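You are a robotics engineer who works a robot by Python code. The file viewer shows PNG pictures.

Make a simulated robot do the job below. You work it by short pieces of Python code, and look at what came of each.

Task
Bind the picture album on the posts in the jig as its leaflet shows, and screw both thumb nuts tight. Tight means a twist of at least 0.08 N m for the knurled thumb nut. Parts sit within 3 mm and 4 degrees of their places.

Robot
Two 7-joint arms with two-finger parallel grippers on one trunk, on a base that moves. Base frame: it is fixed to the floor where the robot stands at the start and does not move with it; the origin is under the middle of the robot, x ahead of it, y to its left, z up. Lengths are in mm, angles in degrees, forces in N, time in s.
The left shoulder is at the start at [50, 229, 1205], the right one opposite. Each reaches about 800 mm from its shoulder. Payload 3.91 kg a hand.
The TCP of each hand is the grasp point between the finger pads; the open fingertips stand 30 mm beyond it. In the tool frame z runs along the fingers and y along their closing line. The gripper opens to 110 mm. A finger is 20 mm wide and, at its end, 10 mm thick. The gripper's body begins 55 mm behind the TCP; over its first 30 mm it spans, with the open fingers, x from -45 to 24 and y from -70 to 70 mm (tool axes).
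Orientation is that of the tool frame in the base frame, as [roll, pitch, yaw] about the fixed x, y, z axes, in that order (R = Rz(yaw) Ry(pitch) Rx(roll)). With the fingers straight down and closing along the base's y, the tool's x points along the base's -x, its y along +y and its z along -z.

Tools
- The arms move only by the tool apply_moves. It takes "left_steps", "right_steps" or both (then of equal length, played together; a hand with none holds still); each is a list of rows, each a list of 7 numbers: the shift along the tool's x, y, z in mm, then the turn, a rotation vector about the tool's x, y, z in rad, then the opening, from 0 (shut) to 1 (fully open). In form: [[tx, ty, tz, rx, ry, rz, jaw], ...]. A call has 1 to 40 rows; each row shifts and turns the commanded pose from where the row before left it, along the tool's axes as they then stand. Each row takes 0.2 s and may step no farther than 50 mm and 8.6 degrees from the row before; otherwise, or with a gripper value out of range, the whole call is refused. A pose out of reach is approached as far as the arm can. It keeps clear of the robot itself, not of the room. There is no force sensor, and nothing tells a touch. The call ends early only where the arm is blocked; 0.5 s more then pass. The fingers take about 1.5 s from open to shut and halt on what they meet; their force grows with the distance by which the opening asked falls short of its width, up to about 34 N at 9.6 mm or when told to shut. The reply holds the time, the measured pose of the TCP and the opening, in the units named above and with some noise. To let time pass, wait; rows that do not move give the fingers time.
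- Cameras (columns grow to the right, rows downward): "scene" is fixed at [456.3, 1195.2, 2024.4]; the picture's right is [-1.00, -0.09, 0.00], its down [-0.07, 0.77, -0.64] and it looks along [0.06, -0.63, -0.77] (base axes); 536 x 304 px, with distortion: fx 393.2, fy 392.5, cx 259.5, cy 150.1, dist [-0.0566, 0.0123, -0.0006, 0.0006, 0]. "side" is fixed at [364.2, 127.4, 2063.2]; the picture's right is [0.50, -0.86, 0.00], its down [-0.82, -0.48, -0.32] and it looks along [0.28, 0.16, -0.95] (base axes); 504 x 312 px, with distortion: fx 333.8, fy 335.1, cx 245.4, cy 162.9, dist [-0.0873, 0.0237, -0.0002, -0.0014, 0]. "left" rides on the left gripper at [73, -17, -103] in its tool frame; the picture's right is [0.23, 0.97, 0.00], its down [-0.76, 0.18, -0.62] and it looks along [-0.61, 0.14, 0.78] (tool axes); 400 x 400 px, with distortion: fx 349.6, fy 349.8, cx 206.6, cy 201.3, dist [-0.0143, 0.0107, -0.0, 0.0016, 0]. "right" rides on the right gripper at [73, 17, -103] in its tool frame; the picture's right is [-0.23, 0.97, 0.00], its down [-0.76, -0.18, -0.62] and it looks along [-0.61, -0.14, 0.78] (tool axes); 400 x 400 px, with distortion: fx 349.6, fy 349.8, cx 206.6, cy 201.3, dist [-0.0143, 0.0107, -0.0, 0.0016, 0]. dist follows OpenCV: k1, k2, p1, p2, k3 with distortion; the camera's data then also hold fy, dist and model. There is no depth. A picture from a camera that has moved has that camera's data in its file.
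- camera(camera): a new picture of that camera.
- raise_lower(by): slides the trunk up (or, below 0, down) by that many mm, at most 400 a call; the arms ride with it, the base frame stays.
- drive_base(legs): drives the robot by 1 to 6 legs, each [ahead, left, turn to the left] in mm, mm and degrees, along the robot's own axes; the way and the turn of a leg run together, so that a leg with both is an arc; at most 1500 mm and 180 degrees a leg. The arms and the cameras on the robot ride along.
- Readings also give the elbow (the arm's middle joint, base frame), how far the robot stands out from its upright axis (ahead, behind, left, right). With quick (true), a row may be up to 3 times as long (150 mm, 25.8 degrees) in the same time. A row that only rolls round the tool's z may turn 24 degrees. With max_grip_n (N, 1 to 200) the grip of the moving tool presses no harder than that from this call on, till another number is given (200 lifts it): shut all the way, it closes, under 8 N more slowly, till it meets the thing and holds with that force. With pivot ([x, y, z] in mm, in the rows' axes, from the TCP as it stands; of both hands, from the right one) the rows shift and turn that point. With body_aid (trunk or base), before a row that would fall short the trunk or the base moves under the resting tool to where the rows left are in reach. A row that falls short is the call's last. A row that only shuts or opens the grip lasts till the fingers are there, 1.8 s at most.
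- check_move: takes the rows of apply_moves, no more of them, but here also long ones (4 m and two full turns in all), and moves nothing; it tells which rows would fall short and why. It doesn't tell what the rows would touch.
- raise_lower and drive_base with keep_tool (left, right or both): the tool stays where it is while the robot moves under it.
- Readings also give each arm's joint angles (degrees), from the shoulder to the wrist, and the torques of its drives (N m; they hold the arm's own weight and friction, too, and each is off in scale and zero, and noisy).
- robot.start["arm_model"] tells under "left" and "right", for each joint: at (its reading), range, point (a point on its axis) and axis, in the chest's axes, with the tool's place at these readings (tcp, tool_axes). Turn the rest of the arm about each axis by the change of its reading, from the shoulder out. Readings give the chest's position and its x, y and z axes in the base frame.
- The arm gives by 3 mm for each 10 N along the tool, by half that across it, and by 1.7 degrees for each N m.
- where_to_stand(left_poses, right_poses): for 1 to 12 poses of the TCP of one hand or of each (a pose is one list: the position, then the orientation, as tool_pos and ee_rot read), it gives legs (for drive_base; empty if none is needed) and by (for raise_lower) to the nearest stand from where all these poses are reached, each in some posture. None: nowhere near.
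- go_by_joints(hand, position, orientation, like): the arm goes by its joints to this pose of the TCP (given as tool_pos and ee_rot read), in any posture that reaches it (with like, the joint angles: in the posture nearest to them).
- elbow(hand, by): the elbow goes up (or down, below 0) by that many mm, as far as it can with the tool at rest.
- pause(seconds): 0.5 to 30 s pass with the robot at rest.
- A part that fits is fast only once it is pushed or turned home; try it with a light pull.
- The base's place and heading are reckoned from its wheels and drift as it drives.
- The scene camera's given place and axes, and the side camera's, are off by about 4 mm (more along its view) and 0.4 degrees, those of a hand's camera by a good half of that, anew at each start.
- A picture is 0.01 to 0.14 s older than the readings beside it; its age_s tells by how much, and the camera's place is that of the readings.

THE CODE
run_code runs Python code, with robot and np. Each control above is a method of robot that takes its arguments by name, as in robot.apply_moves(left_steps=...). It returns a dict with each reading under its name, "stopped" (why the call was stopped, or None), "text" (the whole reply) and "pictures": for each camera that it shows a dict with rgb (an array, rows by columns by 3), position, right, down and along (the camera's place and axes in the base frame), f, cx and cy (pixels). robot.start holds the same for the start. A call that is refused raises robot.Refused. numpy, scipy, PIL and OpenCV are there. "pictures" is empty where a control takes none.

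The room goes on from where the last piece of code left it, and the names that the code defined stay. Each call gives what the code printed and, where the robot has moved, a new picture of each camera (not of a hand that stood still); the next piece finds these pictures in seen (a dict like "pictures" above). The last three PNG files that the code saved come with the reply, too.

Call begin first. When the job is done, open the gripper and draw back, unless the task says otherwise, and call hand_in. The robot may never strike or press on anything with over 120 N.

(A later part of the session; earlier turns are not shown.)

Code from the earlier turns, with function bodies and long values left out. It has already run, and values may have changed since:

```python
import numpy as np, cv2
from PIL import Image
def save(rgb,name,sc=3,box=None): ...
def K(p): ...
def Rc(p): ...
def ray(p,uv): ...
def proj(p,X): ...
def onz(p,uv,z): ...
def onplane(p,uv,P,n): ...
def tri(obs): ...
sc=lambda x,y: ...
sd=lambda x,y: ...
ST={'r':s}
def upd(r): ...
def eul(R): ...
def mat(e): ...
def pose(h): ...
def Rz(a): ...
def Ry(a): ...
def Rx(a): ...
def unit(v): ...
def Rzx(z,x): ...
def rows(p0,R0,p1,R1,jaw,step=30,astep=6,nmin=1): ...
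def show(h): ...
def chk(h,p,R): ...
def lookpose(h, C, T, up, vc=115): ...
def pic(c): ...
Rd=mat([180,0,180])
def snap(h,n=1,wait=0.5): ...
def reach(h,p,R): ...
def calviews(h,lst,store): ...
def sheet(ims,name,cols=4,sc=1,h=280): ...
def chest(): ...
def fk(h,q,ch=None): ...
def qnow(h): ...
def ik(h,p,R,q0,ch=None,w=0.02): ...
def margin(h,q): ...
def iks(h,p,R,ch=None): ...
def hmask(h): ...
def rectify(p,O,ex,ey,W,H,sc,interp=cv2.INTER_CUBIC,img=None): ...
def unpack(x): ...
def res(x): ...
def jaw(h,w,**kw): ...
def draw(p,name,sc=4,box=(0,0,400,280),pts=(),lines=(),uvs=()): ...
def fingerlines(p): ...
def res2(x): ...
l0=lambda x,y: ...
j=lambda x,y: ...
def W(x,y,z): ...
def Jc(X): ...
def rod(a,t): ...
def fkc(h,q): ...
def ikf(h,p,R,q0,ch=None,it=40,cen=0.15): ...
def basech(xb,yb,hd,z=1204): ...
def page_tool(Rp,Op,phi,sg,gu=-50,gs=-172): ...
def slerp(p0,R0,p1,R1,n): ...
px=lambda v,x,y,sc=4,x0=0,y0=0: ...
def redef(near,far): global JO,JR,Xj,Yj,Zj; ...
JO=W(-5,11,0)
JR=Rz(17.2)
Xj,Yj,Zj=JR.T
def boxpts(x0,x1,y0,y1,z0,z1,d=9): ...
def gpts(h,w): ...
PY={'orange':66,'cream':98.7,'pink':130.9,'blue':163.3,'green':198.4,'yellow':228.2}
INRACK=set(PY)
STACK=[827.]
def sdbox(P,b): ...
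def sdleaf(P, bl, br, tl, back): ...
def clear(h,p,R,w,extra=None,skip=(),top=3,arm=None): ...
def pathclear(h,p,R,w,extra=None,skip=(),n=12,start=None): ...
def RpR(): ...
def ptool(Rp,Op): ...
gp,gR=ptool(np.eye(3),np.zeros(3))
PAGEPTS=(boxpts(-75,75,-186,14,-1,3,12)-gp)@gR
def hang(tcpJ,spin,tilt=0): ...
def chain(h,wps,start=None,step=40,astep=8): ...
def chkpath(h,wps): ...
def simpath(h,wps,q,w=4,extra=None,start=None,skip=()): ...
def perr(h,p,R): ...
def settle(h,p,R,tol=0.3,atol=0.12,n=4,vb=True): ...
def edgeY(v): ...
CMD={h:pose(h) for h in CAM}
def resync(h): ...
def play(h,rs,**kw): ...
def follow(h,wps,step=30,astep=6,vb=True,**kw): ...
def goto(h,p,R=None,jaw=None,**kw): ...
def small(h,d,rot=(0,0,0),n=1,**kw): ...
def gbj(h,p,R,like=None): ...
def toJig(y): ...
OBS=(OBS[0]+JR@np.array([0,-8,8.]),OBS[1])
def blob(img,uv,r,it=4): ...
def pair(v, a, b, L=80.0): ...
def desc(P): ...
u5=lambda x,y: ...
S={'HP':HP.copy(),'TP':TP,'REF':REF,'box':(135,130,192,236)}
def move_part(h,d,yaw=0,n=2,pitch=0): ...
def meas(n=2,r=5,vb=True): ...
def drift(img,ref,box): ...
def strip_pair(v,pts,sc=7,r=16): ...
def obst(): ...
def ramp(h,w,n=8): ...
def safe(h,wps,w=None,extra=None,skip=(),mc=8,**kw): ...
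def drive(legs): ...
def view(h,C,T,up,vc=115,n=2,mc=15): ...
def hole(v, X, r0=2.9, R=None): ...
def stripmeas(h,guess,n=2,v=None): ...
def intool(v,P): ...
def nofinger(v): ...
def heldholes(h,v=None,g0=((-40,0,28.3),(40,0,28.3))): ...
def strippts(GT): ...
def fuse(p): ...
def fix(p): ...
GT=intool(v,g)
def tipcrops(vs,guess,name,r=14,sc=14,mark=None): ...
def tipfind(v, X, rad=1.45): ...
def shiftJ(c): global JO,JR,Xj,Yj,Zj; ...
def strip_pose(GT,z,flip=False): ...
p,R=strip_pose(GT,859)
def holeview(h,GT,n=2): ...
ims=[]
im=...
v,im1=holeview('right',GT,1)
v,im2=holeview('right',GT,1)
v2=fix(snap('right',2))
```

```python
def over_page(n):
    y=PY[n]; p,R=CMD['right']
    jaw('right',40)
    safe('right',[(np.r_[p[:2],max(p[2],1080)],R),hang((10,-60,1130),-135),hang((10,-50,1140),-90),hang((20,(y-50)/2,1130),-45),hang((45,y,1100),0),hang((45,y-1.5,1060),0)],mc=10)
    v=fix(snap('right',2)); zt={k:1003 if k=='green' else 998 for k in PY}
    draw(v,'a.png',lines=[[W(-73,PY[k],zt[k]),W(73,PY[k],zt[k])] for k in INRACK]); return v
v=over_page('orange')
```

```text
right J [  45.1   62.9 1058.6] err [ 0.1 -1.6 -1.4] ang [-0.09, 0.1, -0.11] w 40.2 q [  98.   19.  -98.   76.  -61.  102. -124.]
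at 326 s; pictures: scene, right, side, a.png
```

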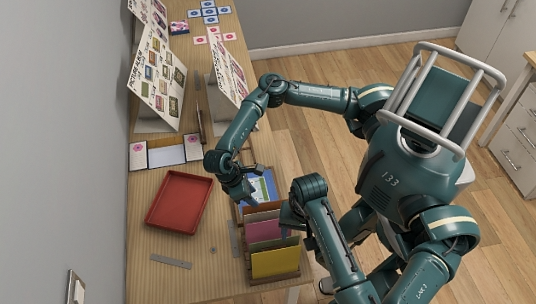

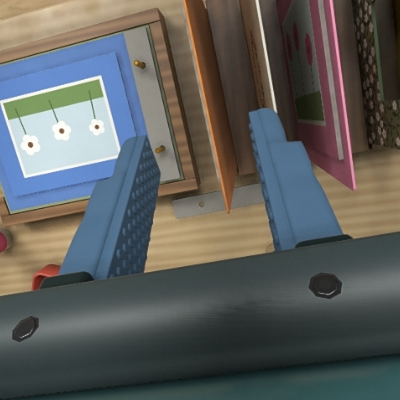

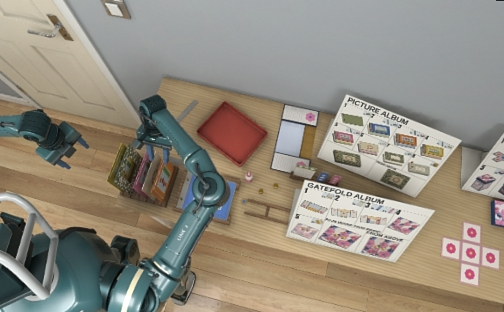

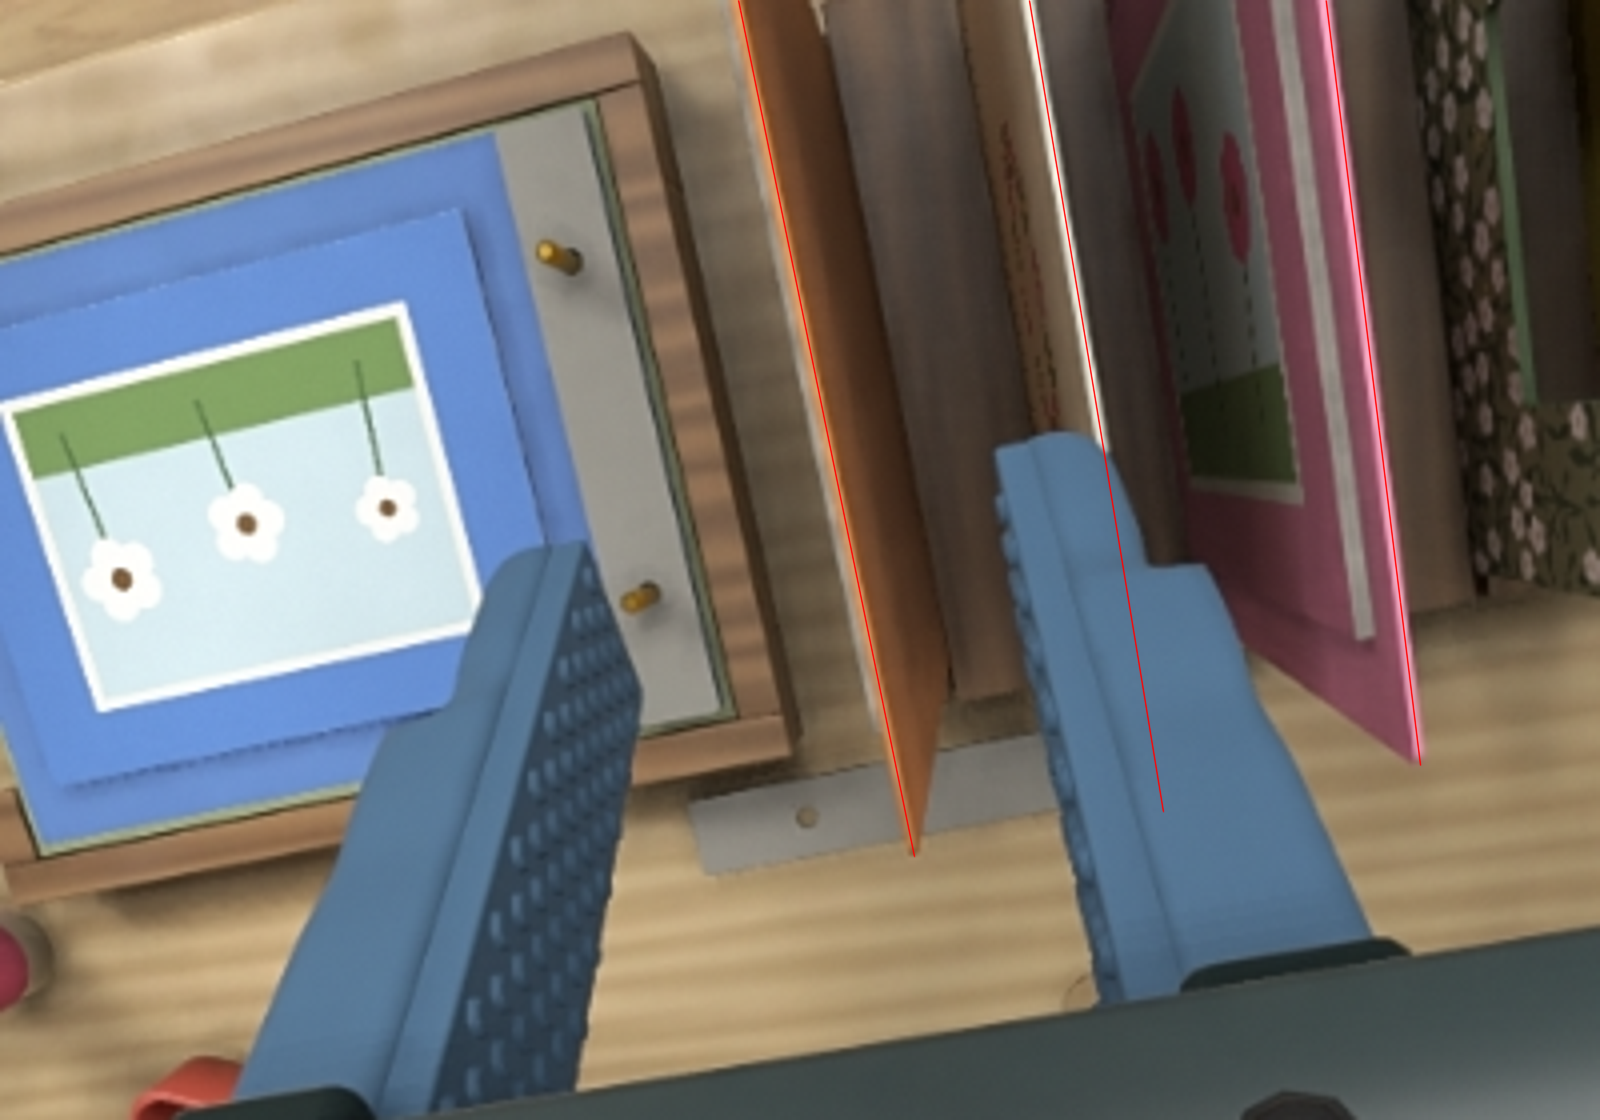

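```python
def grab_page(n,y,z=979):
    jaw('right',17)
    safe('right',[hang((45,y,1035),0)],mc=3); follow('right',[hang((45,y,z),0)],step=10)
    upd(robot.pause(seconds=0.5)); e,_=perr('right',*hang((45,y,z),0))
    if abs(e[1])>1.2: small('right',(0,-e[1]*.8,0)); print('trim',e)
    print('grip',jaw('right',0,max_grip_n=200)); upd(robot.pause(seconds=0.5))
    small('right',(0,0,45),n=9); print(ST['r']['right_gripper_width'],ST['r']['right_joint torques']); INRACK.discard(n)
def carry_page(y,th=8,z=872):
    wp=toJig(y)[:-1]+[ptool(JR@Rx(-th),W(0,-18,z+20)),ptool(JR@Rx(-th),W(0,-18,z))]
    safe('right',wp,w=4,extra=PAGEPTS,mc=5,step=22,astep=5)
def observe():
    global OBS
    OBS=lookpose('left',W(5,-14,1055),W(0,0,851),JR@Rz(-5)@[1,0,0],vc=110)
    jaw('left',70)
    safe('left',[(W(-60,250,1170),JR@Rz(-110)@Rd),(W(-30,60,1120),JR@Rz(-170)@Rd),(OBS[0]+[0,0,130],OBS[1])],mc=15)
    safe('left',[OBS],mc=12,step=15)
    v=fix(snap('left',3,1.0)); S['REF']=v
    S['tips']=[tipfind(v,W(-40,0,851)),tipfind(v,W(40,0,851))]; S['TP']=pair(v,*S['tips']); print('tips',desc(S['TP']))
    p,R=pose('right'); Rp=R@gR.T; Op=p-Rp@gp; g=np.array([Op-40*Rp[:,0],Op+40*Rp[:,0]])
    _,hs,S['HP']=stripmeas('left',g,v=v); print('holes',desc(S['HP']),hs)
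    b=proj(v,[W(-88,60,820),W(-88,20,826)]).astype(int); S['box']=(b[0,0]-8,b[:,1].min()-22,b[1,0]-2,b[:,1].min()+8)
    draw(v,'a.png',5,(80,0,340,240),uvs=S['tips']+[h[0] for h in hs]); print(S['box'])
grab_page('orange',65.0)
carry_page(65.0)
observe()
```

```text
right J [  44.4   65.7 1034.1] err [-0.6  0.7 -0.9] ang [0.0, 0.1, -0.05] w 17.2 q [  96.   19.  -99.   76.  -62.   99. -125.]
right J [ 44.3  64.4 979.1] err [-0.7 -0.6  0.1] ang [-0.09, 0.1, -0.01] w 17.2 q [  90.   19. -101.   75.  -66.   94. -127.]
grip 3.2
2.8 [17.03, 0.21, 6.63, -1.45, 0.37, 0.36, -0.04]
right J [ -45.2 -180.2  892.6] err [-0.2  0.2 -2.2] ang [-0.31, -0.11, -0.08] w 2.8 q [  72.   78. -128.   90.   25.   62.  -64.]
left J [ -24.7   -4.3 1061.9] err [-0.1 -1.3  0.3] ang [0.21, -0.06, 0.08] w 70.1 q [102. -13. -94.  88.  81. -90. -97.]
left J [-26.1  -4.8 932.6] err [-1.5 -1.8  1. ] ang [0.12, -0.02, 0.15] w 70.1 q [  90.  -16. -109.   85.   70.  -79.  -91.]
tips [  0.7   0.1 852.3   0.3]
holes [ -1.1 -21.2 868.8   0.3] [(array([241.8, 184. ]), np.float64(2.7667300975310334), np.float64(0.05208422727098938)), (array([231.6,  28.1]), np.float64(2.6633208849527246), np.float64(0.03335351383070595))]
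(np.int64(127), np.int64(214), np.int64(184), np.int64(244))
at 353 s; pictures: scene, right, left, side, a.png
```

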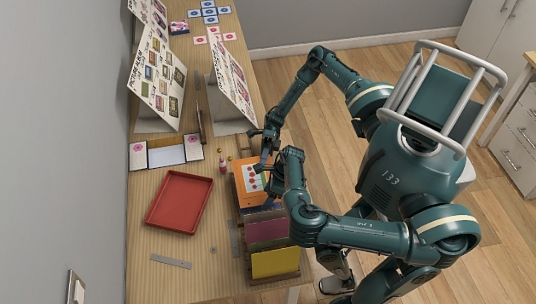

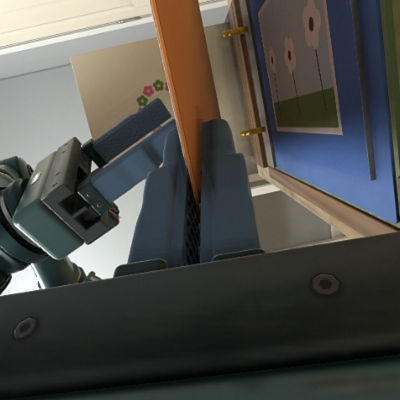

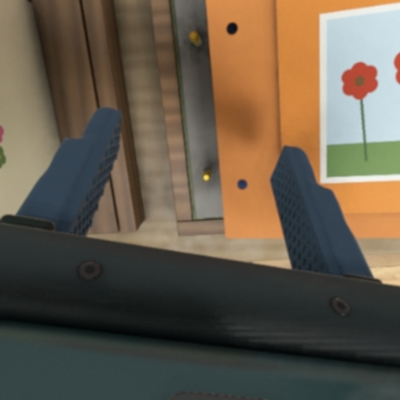

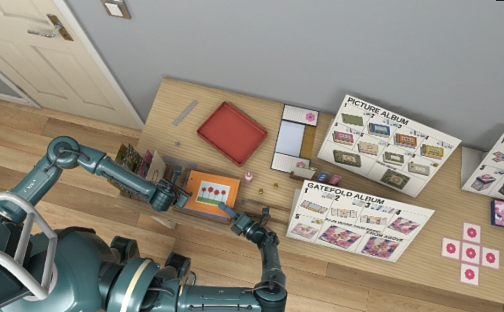

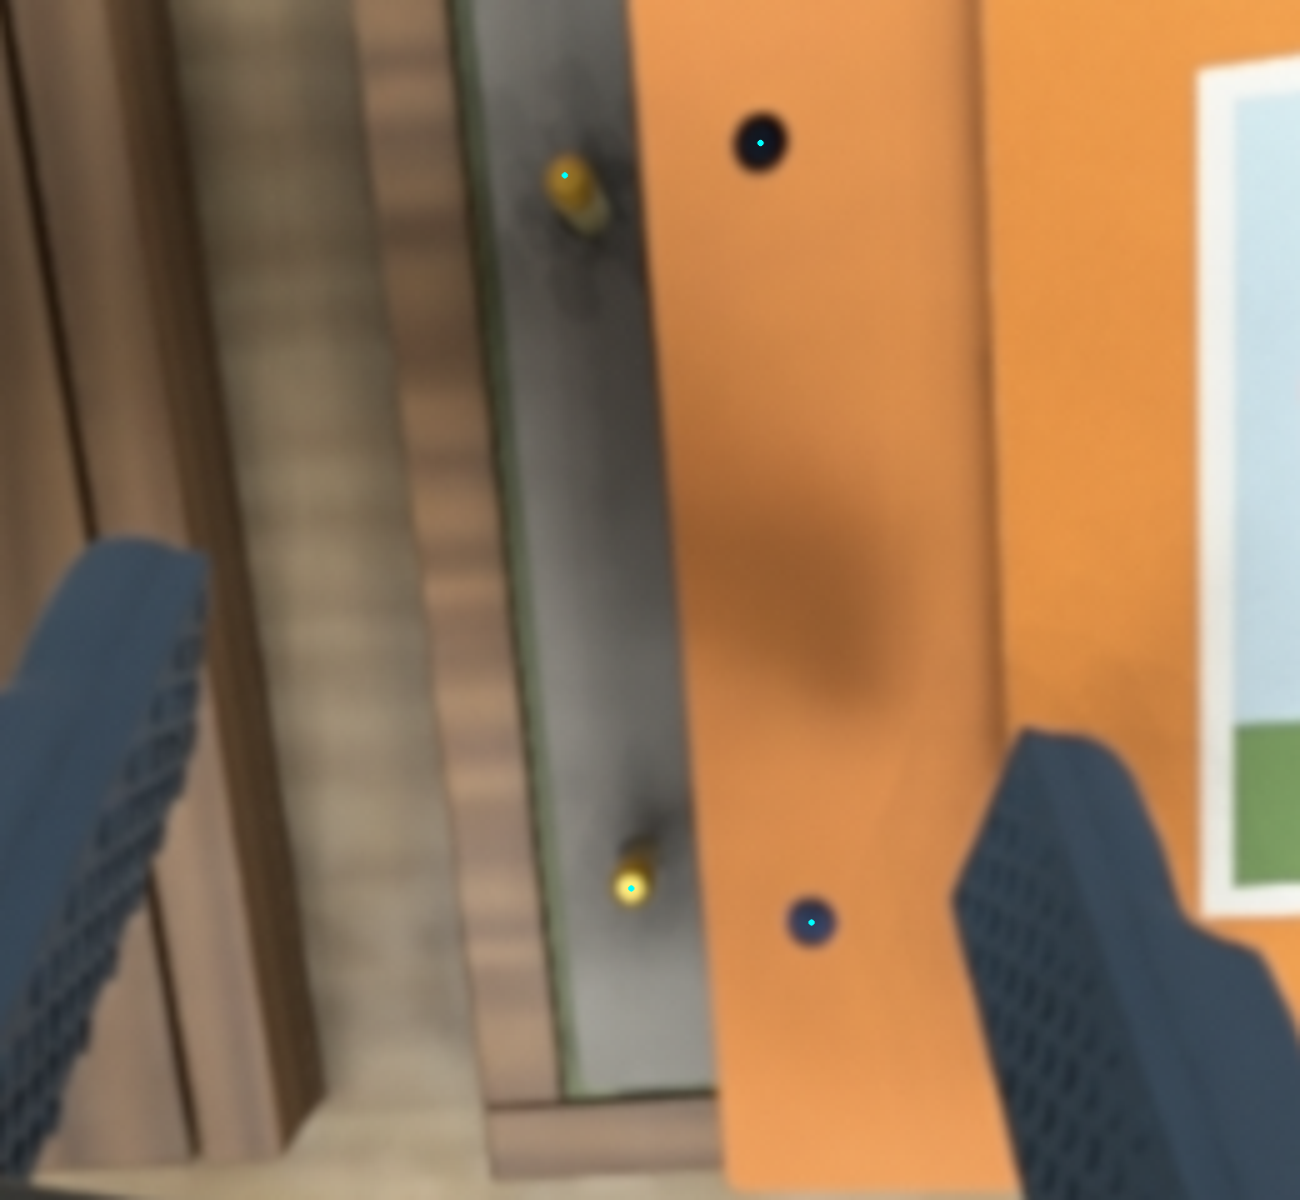

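```python
np.set_printoptions(precision=2)
def meas(n=2,vb=True):
    v=snap('left',n); dr,cc=drift(v['rgb'],S['REF']['rgb'],S['box'])
    q=dict(S['REF']); q['rgb']=v['rgb']; S['v']=q
    if cc>0.8: q['cx']=q['cx']+dr[0]; q['cy']=q['cy']+dr[1]
    _,hs,S['HP']=stripmeas('left',S['HP'],v=q); S['hs']=hs; e=desc(S['HP'])-desc(S['TP'])
    if vb: print('off',e,'drift',dr,round(cc,2),'r',round(hs[0][1],2),round(hs[1][1],2))
    return e
def servo_page():
    e=desc(S['HP'])-desc(S['TP'])
    move_part('right',[-e[0],-e[1],13-e[2]],-e[3] if abs(e[3])>.2 else 0); e=meas()
    if abs(e[3])>.4: move_part('right',[-e[0],-e[1],-1],-e[3]*.8); e=meas()
    for i in range(16):
        bad=np.hypot(e[0],e[1])>0.55
        if e[2]<4.2 and not bad: break
        dz=-min(1.5,max(0,e[2]-3.2)) if (e[2]>6 or not bad) else (-0.8 if e[2]>4.5 else 2.5)
        move_part('right',[-0.55*e[0],-0.55*e[1],dz],n=1); e=meas()
    return e
S['box']=(122,205,184,236)
S['tips'][1]=S['tips'][1]+[.5,.2]; S['TP']=pair(S['REF'],*S['tips']); print(desc(S['TP']))
e=servo_page()
Image.fromarray(np.hstack([draw(S['v'],None,14,(int(u[0])-16,int(u[1])-16,int(u[0])+16,int(u[1])+16),uvs=[h[0]],pts=[X]) for u,h,X in zip(S['tips'],S['hs'],S['TP'])])).save('a.png')
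```

```text
[  0.59  -0.03 851.97   0.08]
off [ 0.82 -0.15 13.03 -0.11] drift [-0.03 -0.08] 1.0 r 2.7 2.66
off [-0.14  0.05 11.93 -0.11] drift [-0.03 -0.06] 1.0 r 2.66 2.67
off [-0.23  0.04 10.26 -0.1 ] drift [-0.02 -0.05] 1.0 r 2.67 2.68
off [ 0.76 -0.66  8.88 -0.11] drift [ 0.01 -0.04] 1.0 r 2.7 2.68
off [-0.29 -0.44  7.36 -0.09] drift [ 0.   -0.02] 1.0 r 2.8 2.7
off [-0.03  0.56  5.19 -0.03] drift [ 0.   -0.05] 1.0 r 2.84 2.71
off [-0.08  0.37  4.86 -0.05] drift [-0.01 -0.05] 1.0 r 2.77 2.71
off [ 0.07  0.35  3.39 -0.02] drift [-0.   -0.04] 1.0 r 2.93 2.74
at 362 s; pictures: scene, right, side, a.png
```

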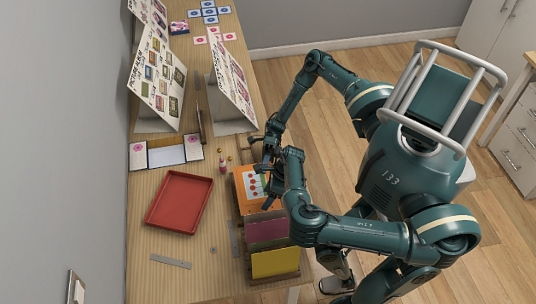

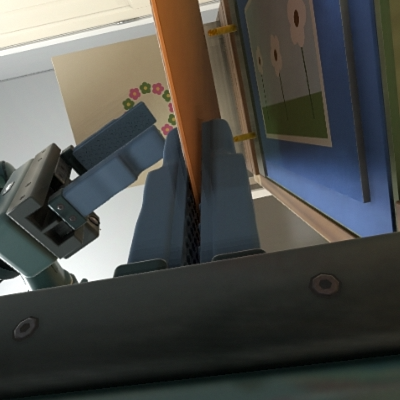

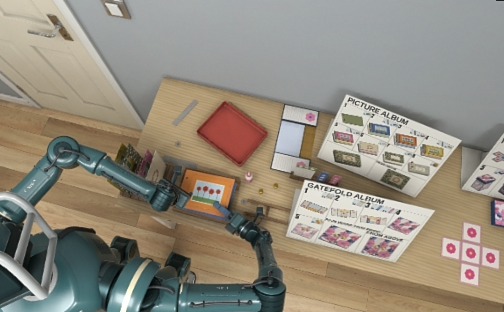

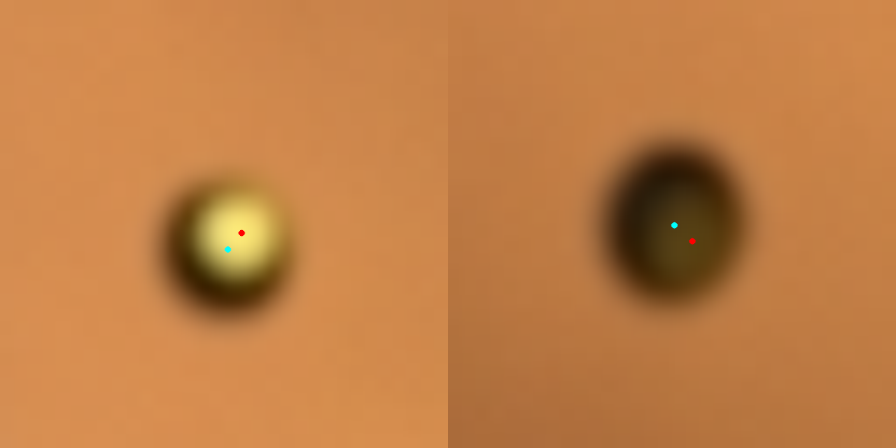

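```python
np.set_printoptions(precision=1)
def engage(e,n=6,dz=1.5):
    ims=[];imr=[]
    for k in range(n):
        move_part('right',[-0.4*e[0]*(k==0),-0.4*e[1]*(k==0),-dz],n=1); v=snap('left',2); vr=snap('right',1,0)
        ims.append(strip_pair(v,S['tips'][::-1])); imr.append(draw(vr,None,4,(190,10,246,150)))
        print(Jc(pose('right')[0]),ST['r']['right_ee_rot'],ST['r']['right_joint torques'])
    Image.fromarray(np.vstack([np.hstack(ims),np.hstack(imr)])).save('a.png')
engage(e)
```

```text
[ -44.6 -158.1  876.5] [-97.2, -3.3, -7.8] [7.36, 4.03, 4.5, 0.77, 0.35, 0.93, -0.04]
[ -44.2 -159.   876.5] [-97.2, -3.3, -7.8] [7.61, 3.92, 4.44, 0.46, 0.4, 0.94, -0.05]
[ -44.2 -157.9  874.8] [-97.2, -3.3, -7.8] [7.55, 4.3, 4.55, 0.61, 0.45, 0.95, 0.01]
[ -43.6 -158.   875.1] [-97.2, -3.3, -7.8] [7.63, 4.1, 4.7, 0.53, 0.37, 0.98, -0.06]
[ -44.6 -157.7  872.9] [-97.3, -3.3, -7.8] [7.92, 4.28, 4.53, 0.72, 0.33, 0.98, 0.0]
[ -45.1 -158.8  870.4] [-97.4, -3.3, -7.8] [7.56, 3.87, 4.57, 0.9, 0.39, 0.99, 0.01]
at 368 s; pictures: scene, right, side, a.png
```

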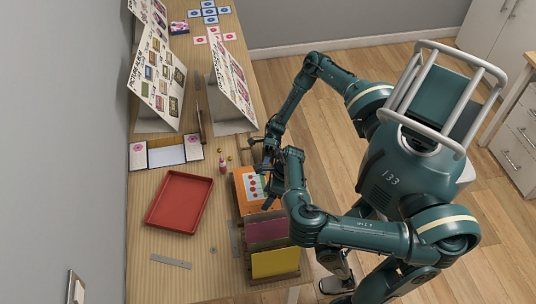

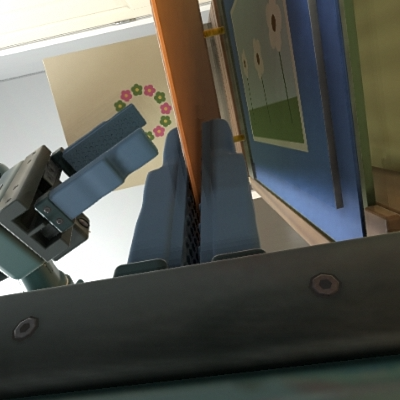

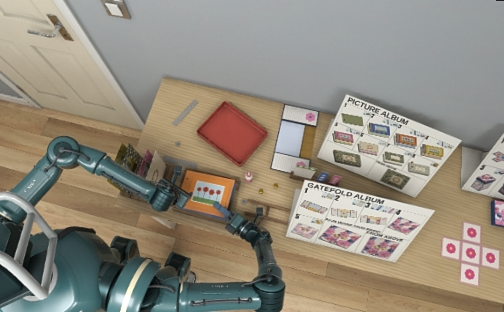

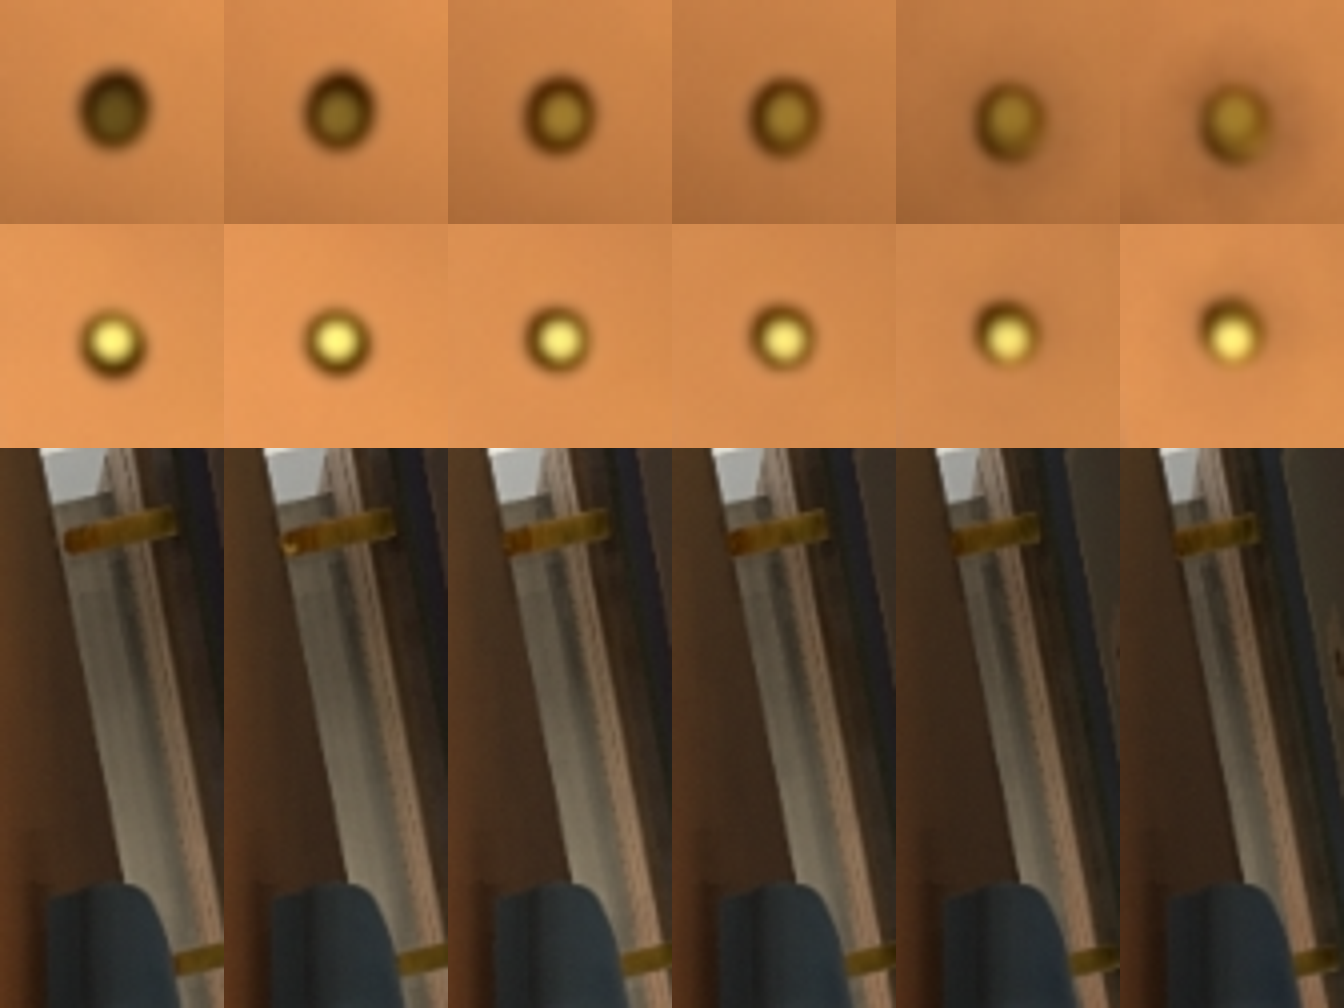

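```python
def release_page(down):
    move_part('right',[0,0,-down],n=max(2,int(down/1.5))); upd(robot.pause(seconds=0.5)); print(Jc(pose('right')[0]),ST['r']['right_joint torques'])
    p,R=pose('right'); c=clear('right',p,R,4,top=2); print(c)
    jaw('right',9); upd(robot.pause(seconds=0.8))
    p,R=pose('right'); w=9
    while w<45 and min(d for d,g,o in clear('right',p,R,w+1,top=8) if g=='finger')>3: w+=1
    print('open to',w)
    if w>12: ramp('right',w,4)
    r1=snap('right',1); small('right',(-11,-36,0),n=9); r2=snap('right',1)
    small('right',(-9,-29,1),n=12); r3=snap('right',1); v=snap('left',2,0)
    Image.fromarray(np.hstack([draw(x,None,2,(100,0,380,280)) for x in (r1,r2,r3)])).save('a.png'); draw(v,'b.png',3,(100,0,400,280))
STACK[0]=830.8
release_page(9)
```

```text
[ -43.1 -158.8  861.7] [7.98, 5.11, 4.53, 0.31, 0.31, 0.89, -0.03]
[(5.9, 'body', 'jig'), (9.8, 'body', 'table')]
open to 25
at 379 s; pictures: scene, right, side, a.png, b.png
```

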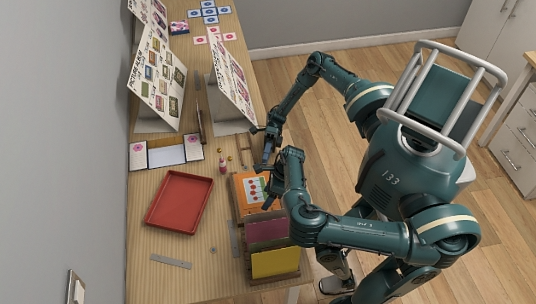

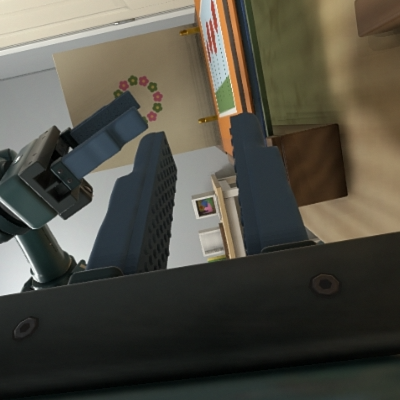

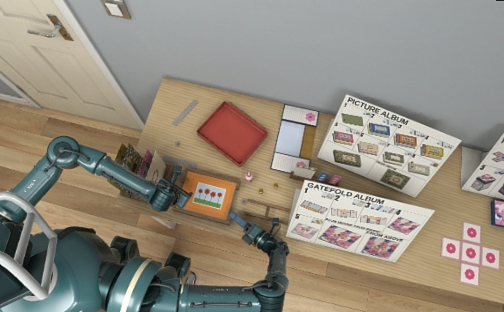

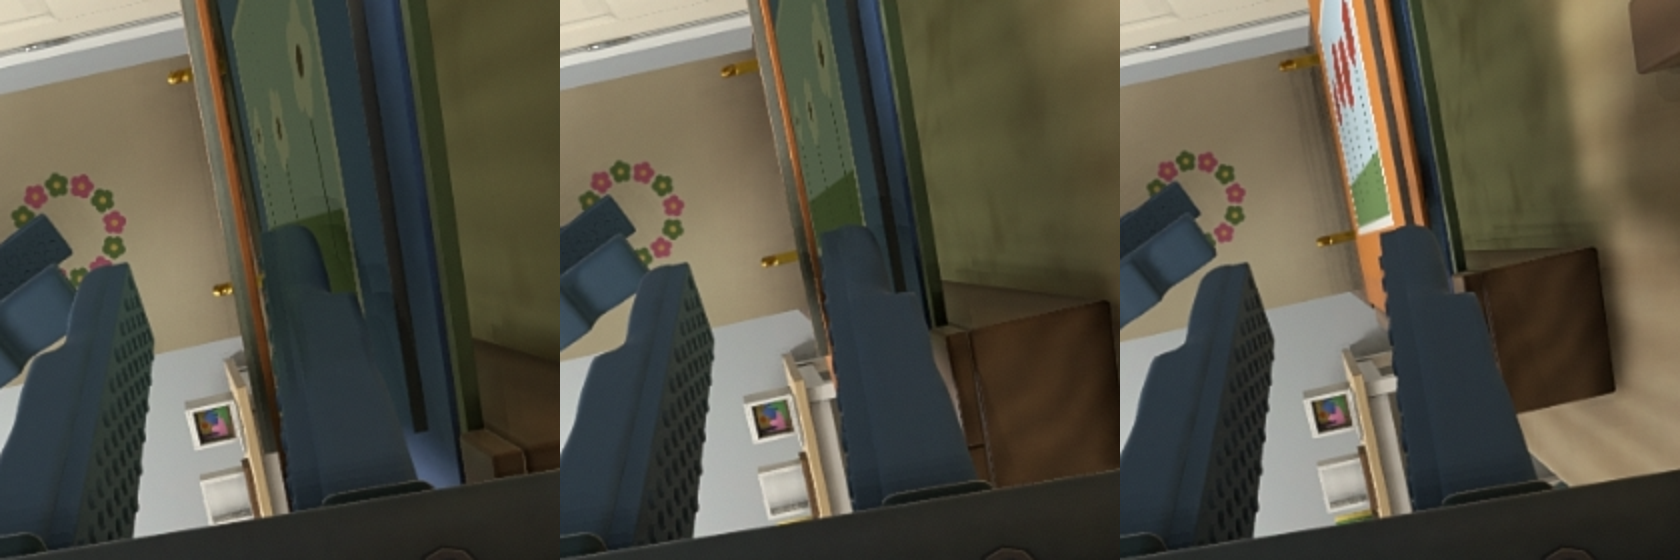

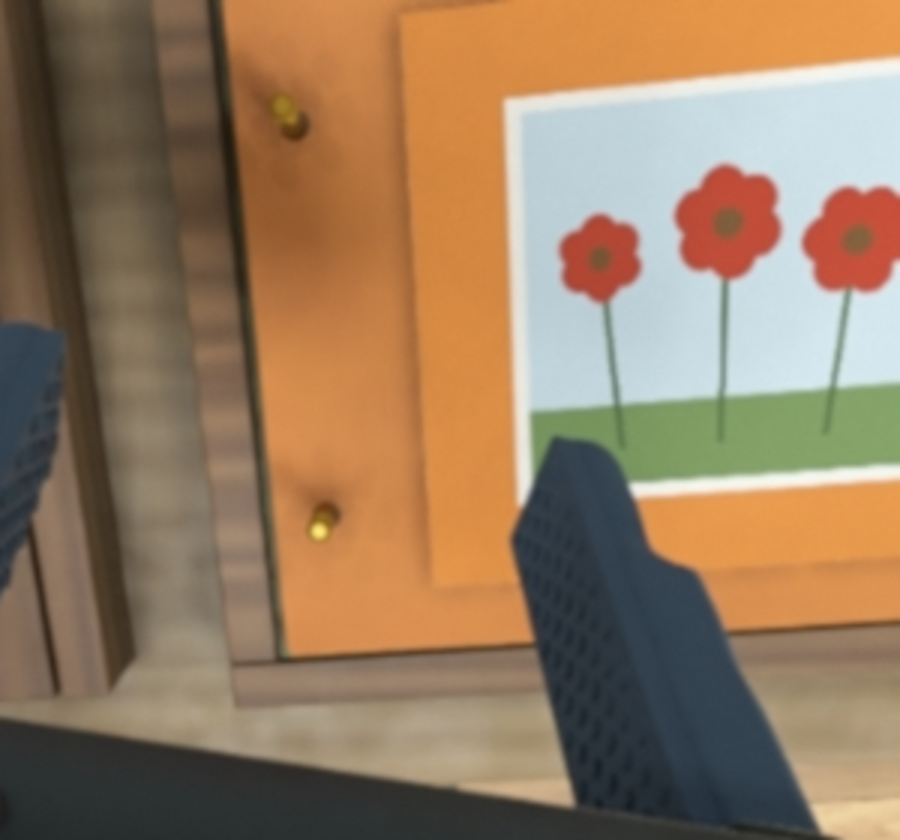

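```python
STACK[0]=834.6
def retreat():
    p,R=CMD['left']; safe('left',[(p+JR@np.array([0,-5,140.]),R),(W(-30,60,1130),JR@Rz(-170)@Rd),(W(-60,280,1170),JR@Rz(-110)@Rd)],mc=5)
    p,R=CMD['right']; safe('right',[(p+JR@np.array([0,-3,40.]),R),hang((-45,-200,1000),-180,60),hang((-20,-190,1080),-180,30)],mc=1.5)
retreat()
RA=JR@Rz(-90)@Rd
jaw('right',60)
safe('right',[(W(0,-120,1090),JR@Rz(-170)@Rd),(W(90,-20,1050),JR@Rz(-110)@Rd),(W(125,45,1000),RA),(W(122,52,900),RA)],mc=10)
v=fix(snap('right',2)); g=np.array([W(109,22,802.5),W(109,102,802.5)])
draw(v,'a.png',pts=g,lines=[[W(87,-10,827),W(87,25,827),W(60,25,827)],[W(60,52,825),W(83,52,825),W(83,120,825)]])
```

```text
left J [ -61.6  280.8 1172.4] err [-1.6  0.8  2.4] ang [-0.25, 0.2, 0.25] w 70.1 q [ 109.   42.  -79.  120.  115. -103.  -26.]
right J [ -19.6 -190.1 1079.4] err [ 0.4 -0.1 -0.6] ang [-0.16, 0.11, -0.1] w 25.4 q [ 76.  96. -71. 122. -71.  58.  28.]
right J [123.6  50.9 899.6] err [ 1.6 -1.1 -0.4] ang [-0.1, 0.2, -0.45] w 59.9 q [  75.   20.  -88.   74. -102.   84.  -37.]
at 393 s; pictures: scene, right, left, side, a.png
```

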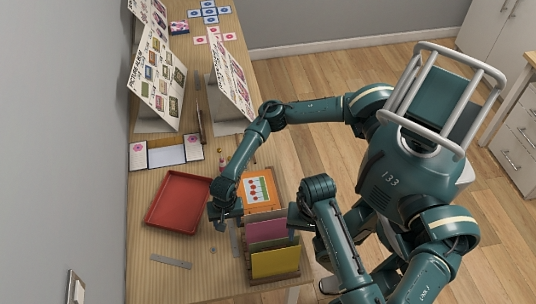

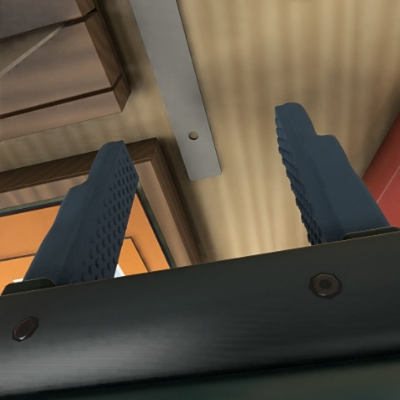

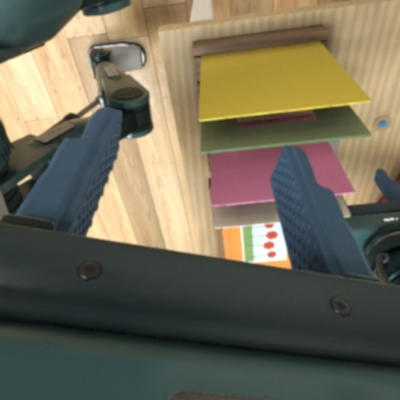

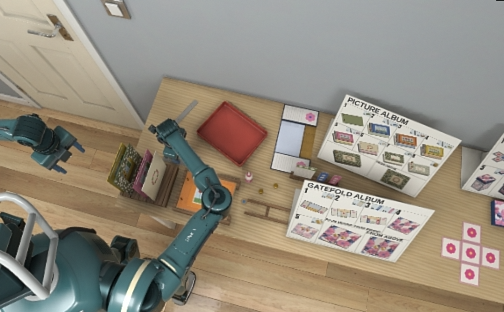

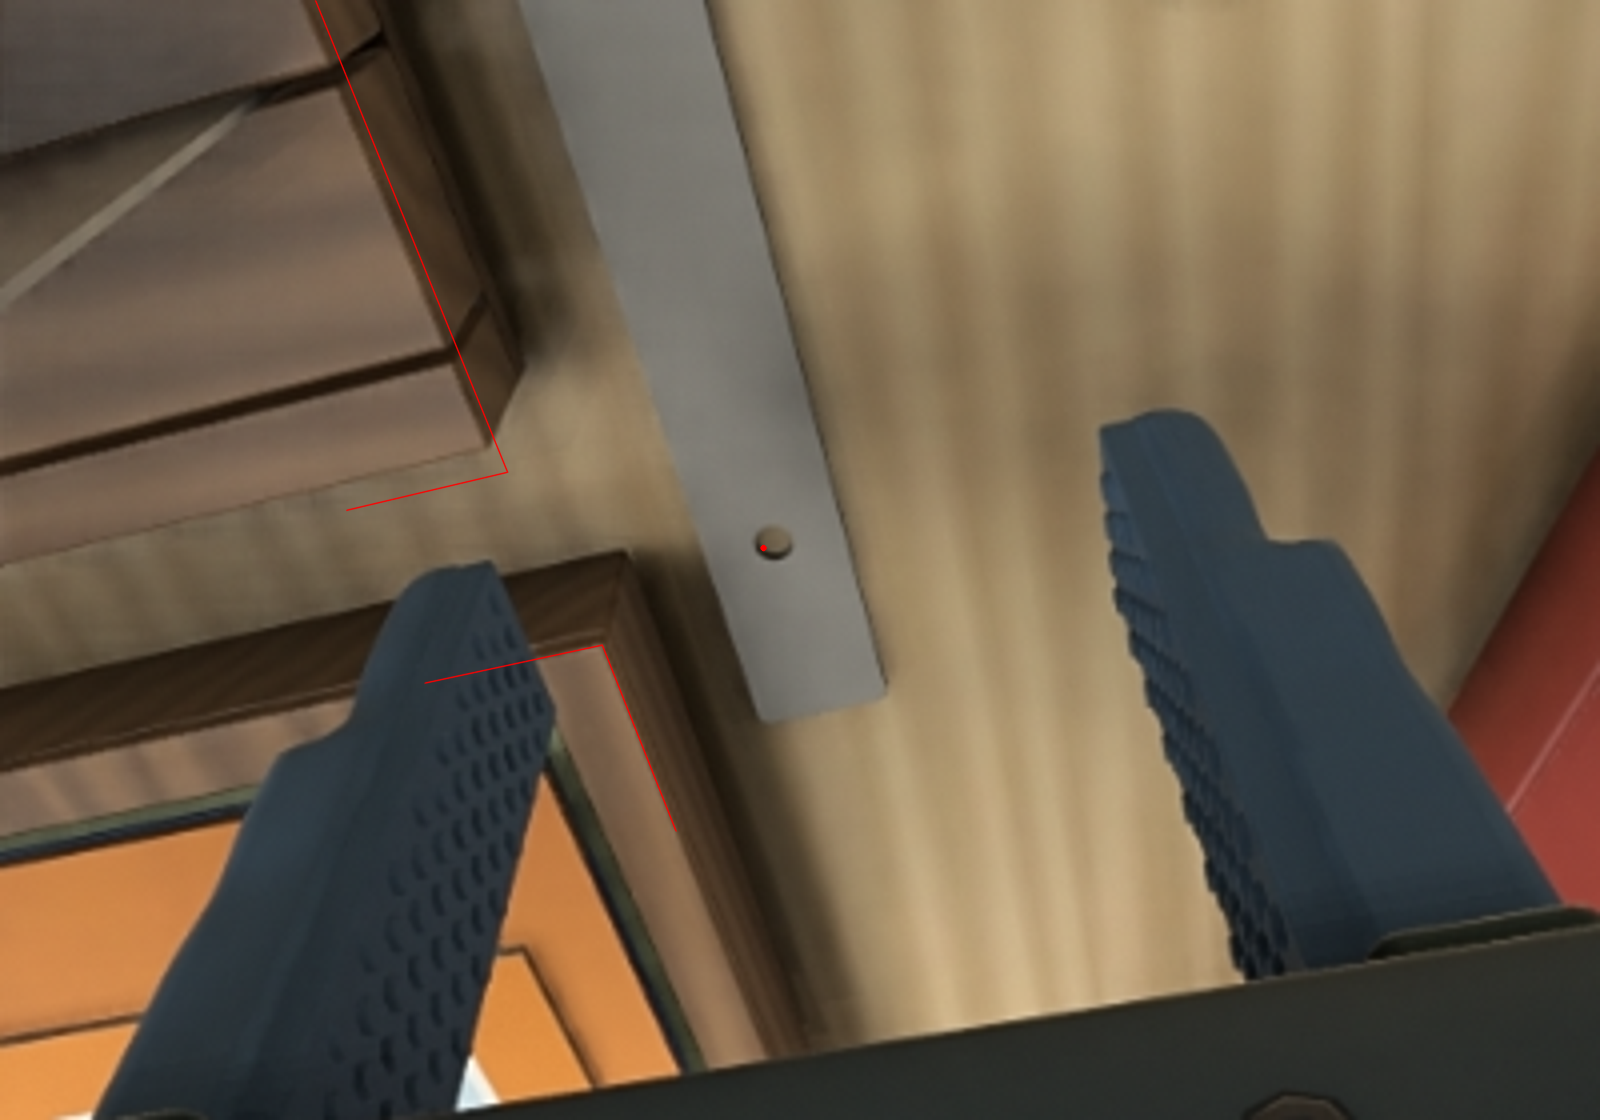

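```python
def pick_strip(h,g,w=29,skip=(),mc=2.5):
    # g: guess of the holes, ordered along the tool's x; the hand hovers over the middle already
    v,hs,P=stripmeas(h,g,v=nofinger(fix(snap(h,2)))); print('holes',Jc(P),[round(x[1],2) for x in hs])
    P=np.array([onz(v,x[0],802.5) for x in hs]); c=P.mean(0); d=unit(P[1]-P[0]); R=Rzx([0,0,-1],d)
    draw(v,'a.png',3,(50,0,350,280),uvs=[x[0] for x in hs])
    assert np.linalg.norm(c-np.mean(g,0))<8 and abs(np.linalg.norm(P[1]-P[0])-80)<2
    print(clear(h,np.r_[c[:2],830.5],R,w,skip=('table',)))
    jaw(h,w); safe(h,[(np.r_[c[:2],838.],R)],mc=mc,step=6)
    v,hs,P=stripmeas(h,P,v=nofinger(fix(snap(h,2)))); T=intool(v,P); print('in tool',T.round(2).tolist())
    m=T.mean(0); t0=np.array(ST['r'][h+'_joint torques'])
    p,R=CMD[h]; follow(h,[(p+R@np.array([m[0],m[1],m[2]-28.0+1.2]),R)],step=1.5)
    for k in range(4):
        v,hs,P=stripmeas(h,P,v=nofinger(fix(snap(h,2)))); T=intool(v,P); print('in tool',T.round(2).tolist(),round(pose(h)[0][2],1),np.array(ST['r'][h+'_joint torques'])-t0)
        if T.mean(0)[2]<28.5 or CMD[h][0][2]<827.5: break
        small(h,(0,0,-.8))
    print('grip',jaw(h,0,max_grip_n=15)); upd(robot.pause(seconds=0.7))
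    small(h,(0,0,12),n=6); v,hs,GT=heldholes(h); print(GT.round(2).tolist(),[round(x[1],2) for x in hs],ST['r'][h+'_gripper_width'])
    draw(v,'b.png',3,(50,0,350,280),uvs=[x[0] for x in hs]); return GT
jaw('right',30)
safe('right',[(W(111,62,858),RA)],mc=5,step=10)
GT=pick_strip('right',np.array([W(110.5,22.5,802.5),W(110.5,102.5,802.5)]))
```

```text
Traceback (most recent call last):
  File "code64", line 21, in <module>
    safe('right',[(W(111,62,858),RA)],mc=5,step=10)
    ~~~~^^^^^^^^^^^^^^^^^^^^^^^^^^^^^^^^^^^^^^^^^^^
  File "code43", line 7, in safe
    if worst[0]<mc: raise RuntimeError(f'too close {worst}')
                    ^^^^^^^^^^^^^^^^^^^^^^^^^^^^^^^^^^^^^^^^
RuntimeError: too close (3.6, 'finger', 'tray')
at 394 s; pictures: scene, right, side
```

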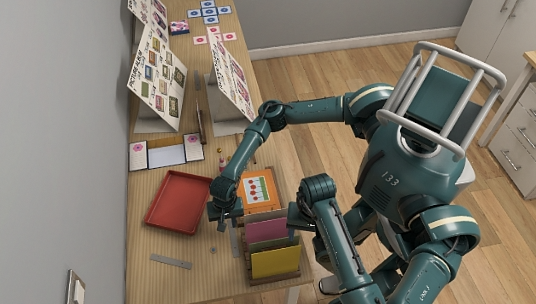

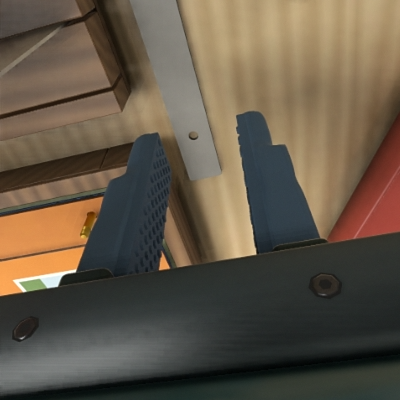

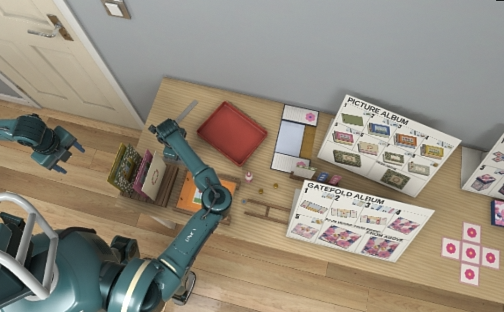

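```python
print([Jc(onz(*px(v,*uv),802)) for uv in [(1455,705),(1598,455)]])
_ob2=obst
def obst():
    o=_ob2(); o['tray']=(135,380,-210,-10,800,825); o['tray2']=(170,380,-10,70,800,825); return o
safe('right',[(W(111,62,858),RA)],mc=5,step=10)
GT=pick_strip('right',np.array([W(110.5,22.5,802.5),W(110.5,102.5,802.5)]))
```

```text
[array([214.2, -34. , 802. ]), array([233.2,   7.4, 802. ])]
Traceback (most recent call last):
  File "code65", line 6, in <module>
    safe('right',[(W(111,62,858),RA)],mc=5,step=10)
    ~~~~^^^^^^^^^^^^^^^^^^^^^^^^^^^^^^^^^^^^^^^^^^^
  File "code43", line 7, in safe
    if worst[0]<mc: raise RuntimeError(f'too close {worst}')
                    ^^^^^^^^^^^^^^^^^^^^^^^^^^^^^^^^^^^^^^^^
RuntimeError: too close (4.2, 'finger', 'rack')
at 394 s; pictures: none, as the robot has not moved
```

```python
safe('right',[(W(111,62,858),RA)],mc=3,step=10)
GT=pick_strip('right',np.array([W(110.5,22.5,802.5),W(110.5,102.5,802.5)]),w=28,mc=1.5)
```

```text
right J [111.3  61.8 853.9] err [ 0.3 -0.2 -4.1] ang [0.0, 0.2, -0.45] w 30.2 q [  71.   19.  -90.   72. -105.   79.  -36.]
holes [[109.7  22.4 801.3]
 [109.1 102.4 801.3]] [np.float64(2.89), np.float64(2.97)]
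[(2.5, 'finger', 'rack'), (4.0, 'wrist', 'cream'), (10.0, 'body', 'cream')]
right J [112.6  61.1 836. ] err [ 3.  -1.8 -2. ] ang [0.0, -0.0, -0.37] w 28.5 q [  70.   18.  -91.   70. -106.   77.  -37.]
in tool [[-39.72, -0.86, 33.91], [40.28, -1.3, 33.97]]
right J [109.4  62.2 830. ] err [ 1.  -1.  -0.9] ang [0.1, 0.1, -0.27] w 28.5 q [  69.   18.  -91.   70. -107.   77.  -37.]
in tool [[-39.79, 0.9, 28.12], [40.21, 0.42, 28.17]] 830.0 [-1.9 -0.3 -1.1 -0.2  0.1 -0.1  0.1]
grip 21.6
[[-39.85, -0.22, 27.77], [40.15, -0.11, 27.9]] [np.float64(2.82), np.float64(2.91)] 21.4
at 404 s; pictures: scene, right, side, a.png, b.png
```

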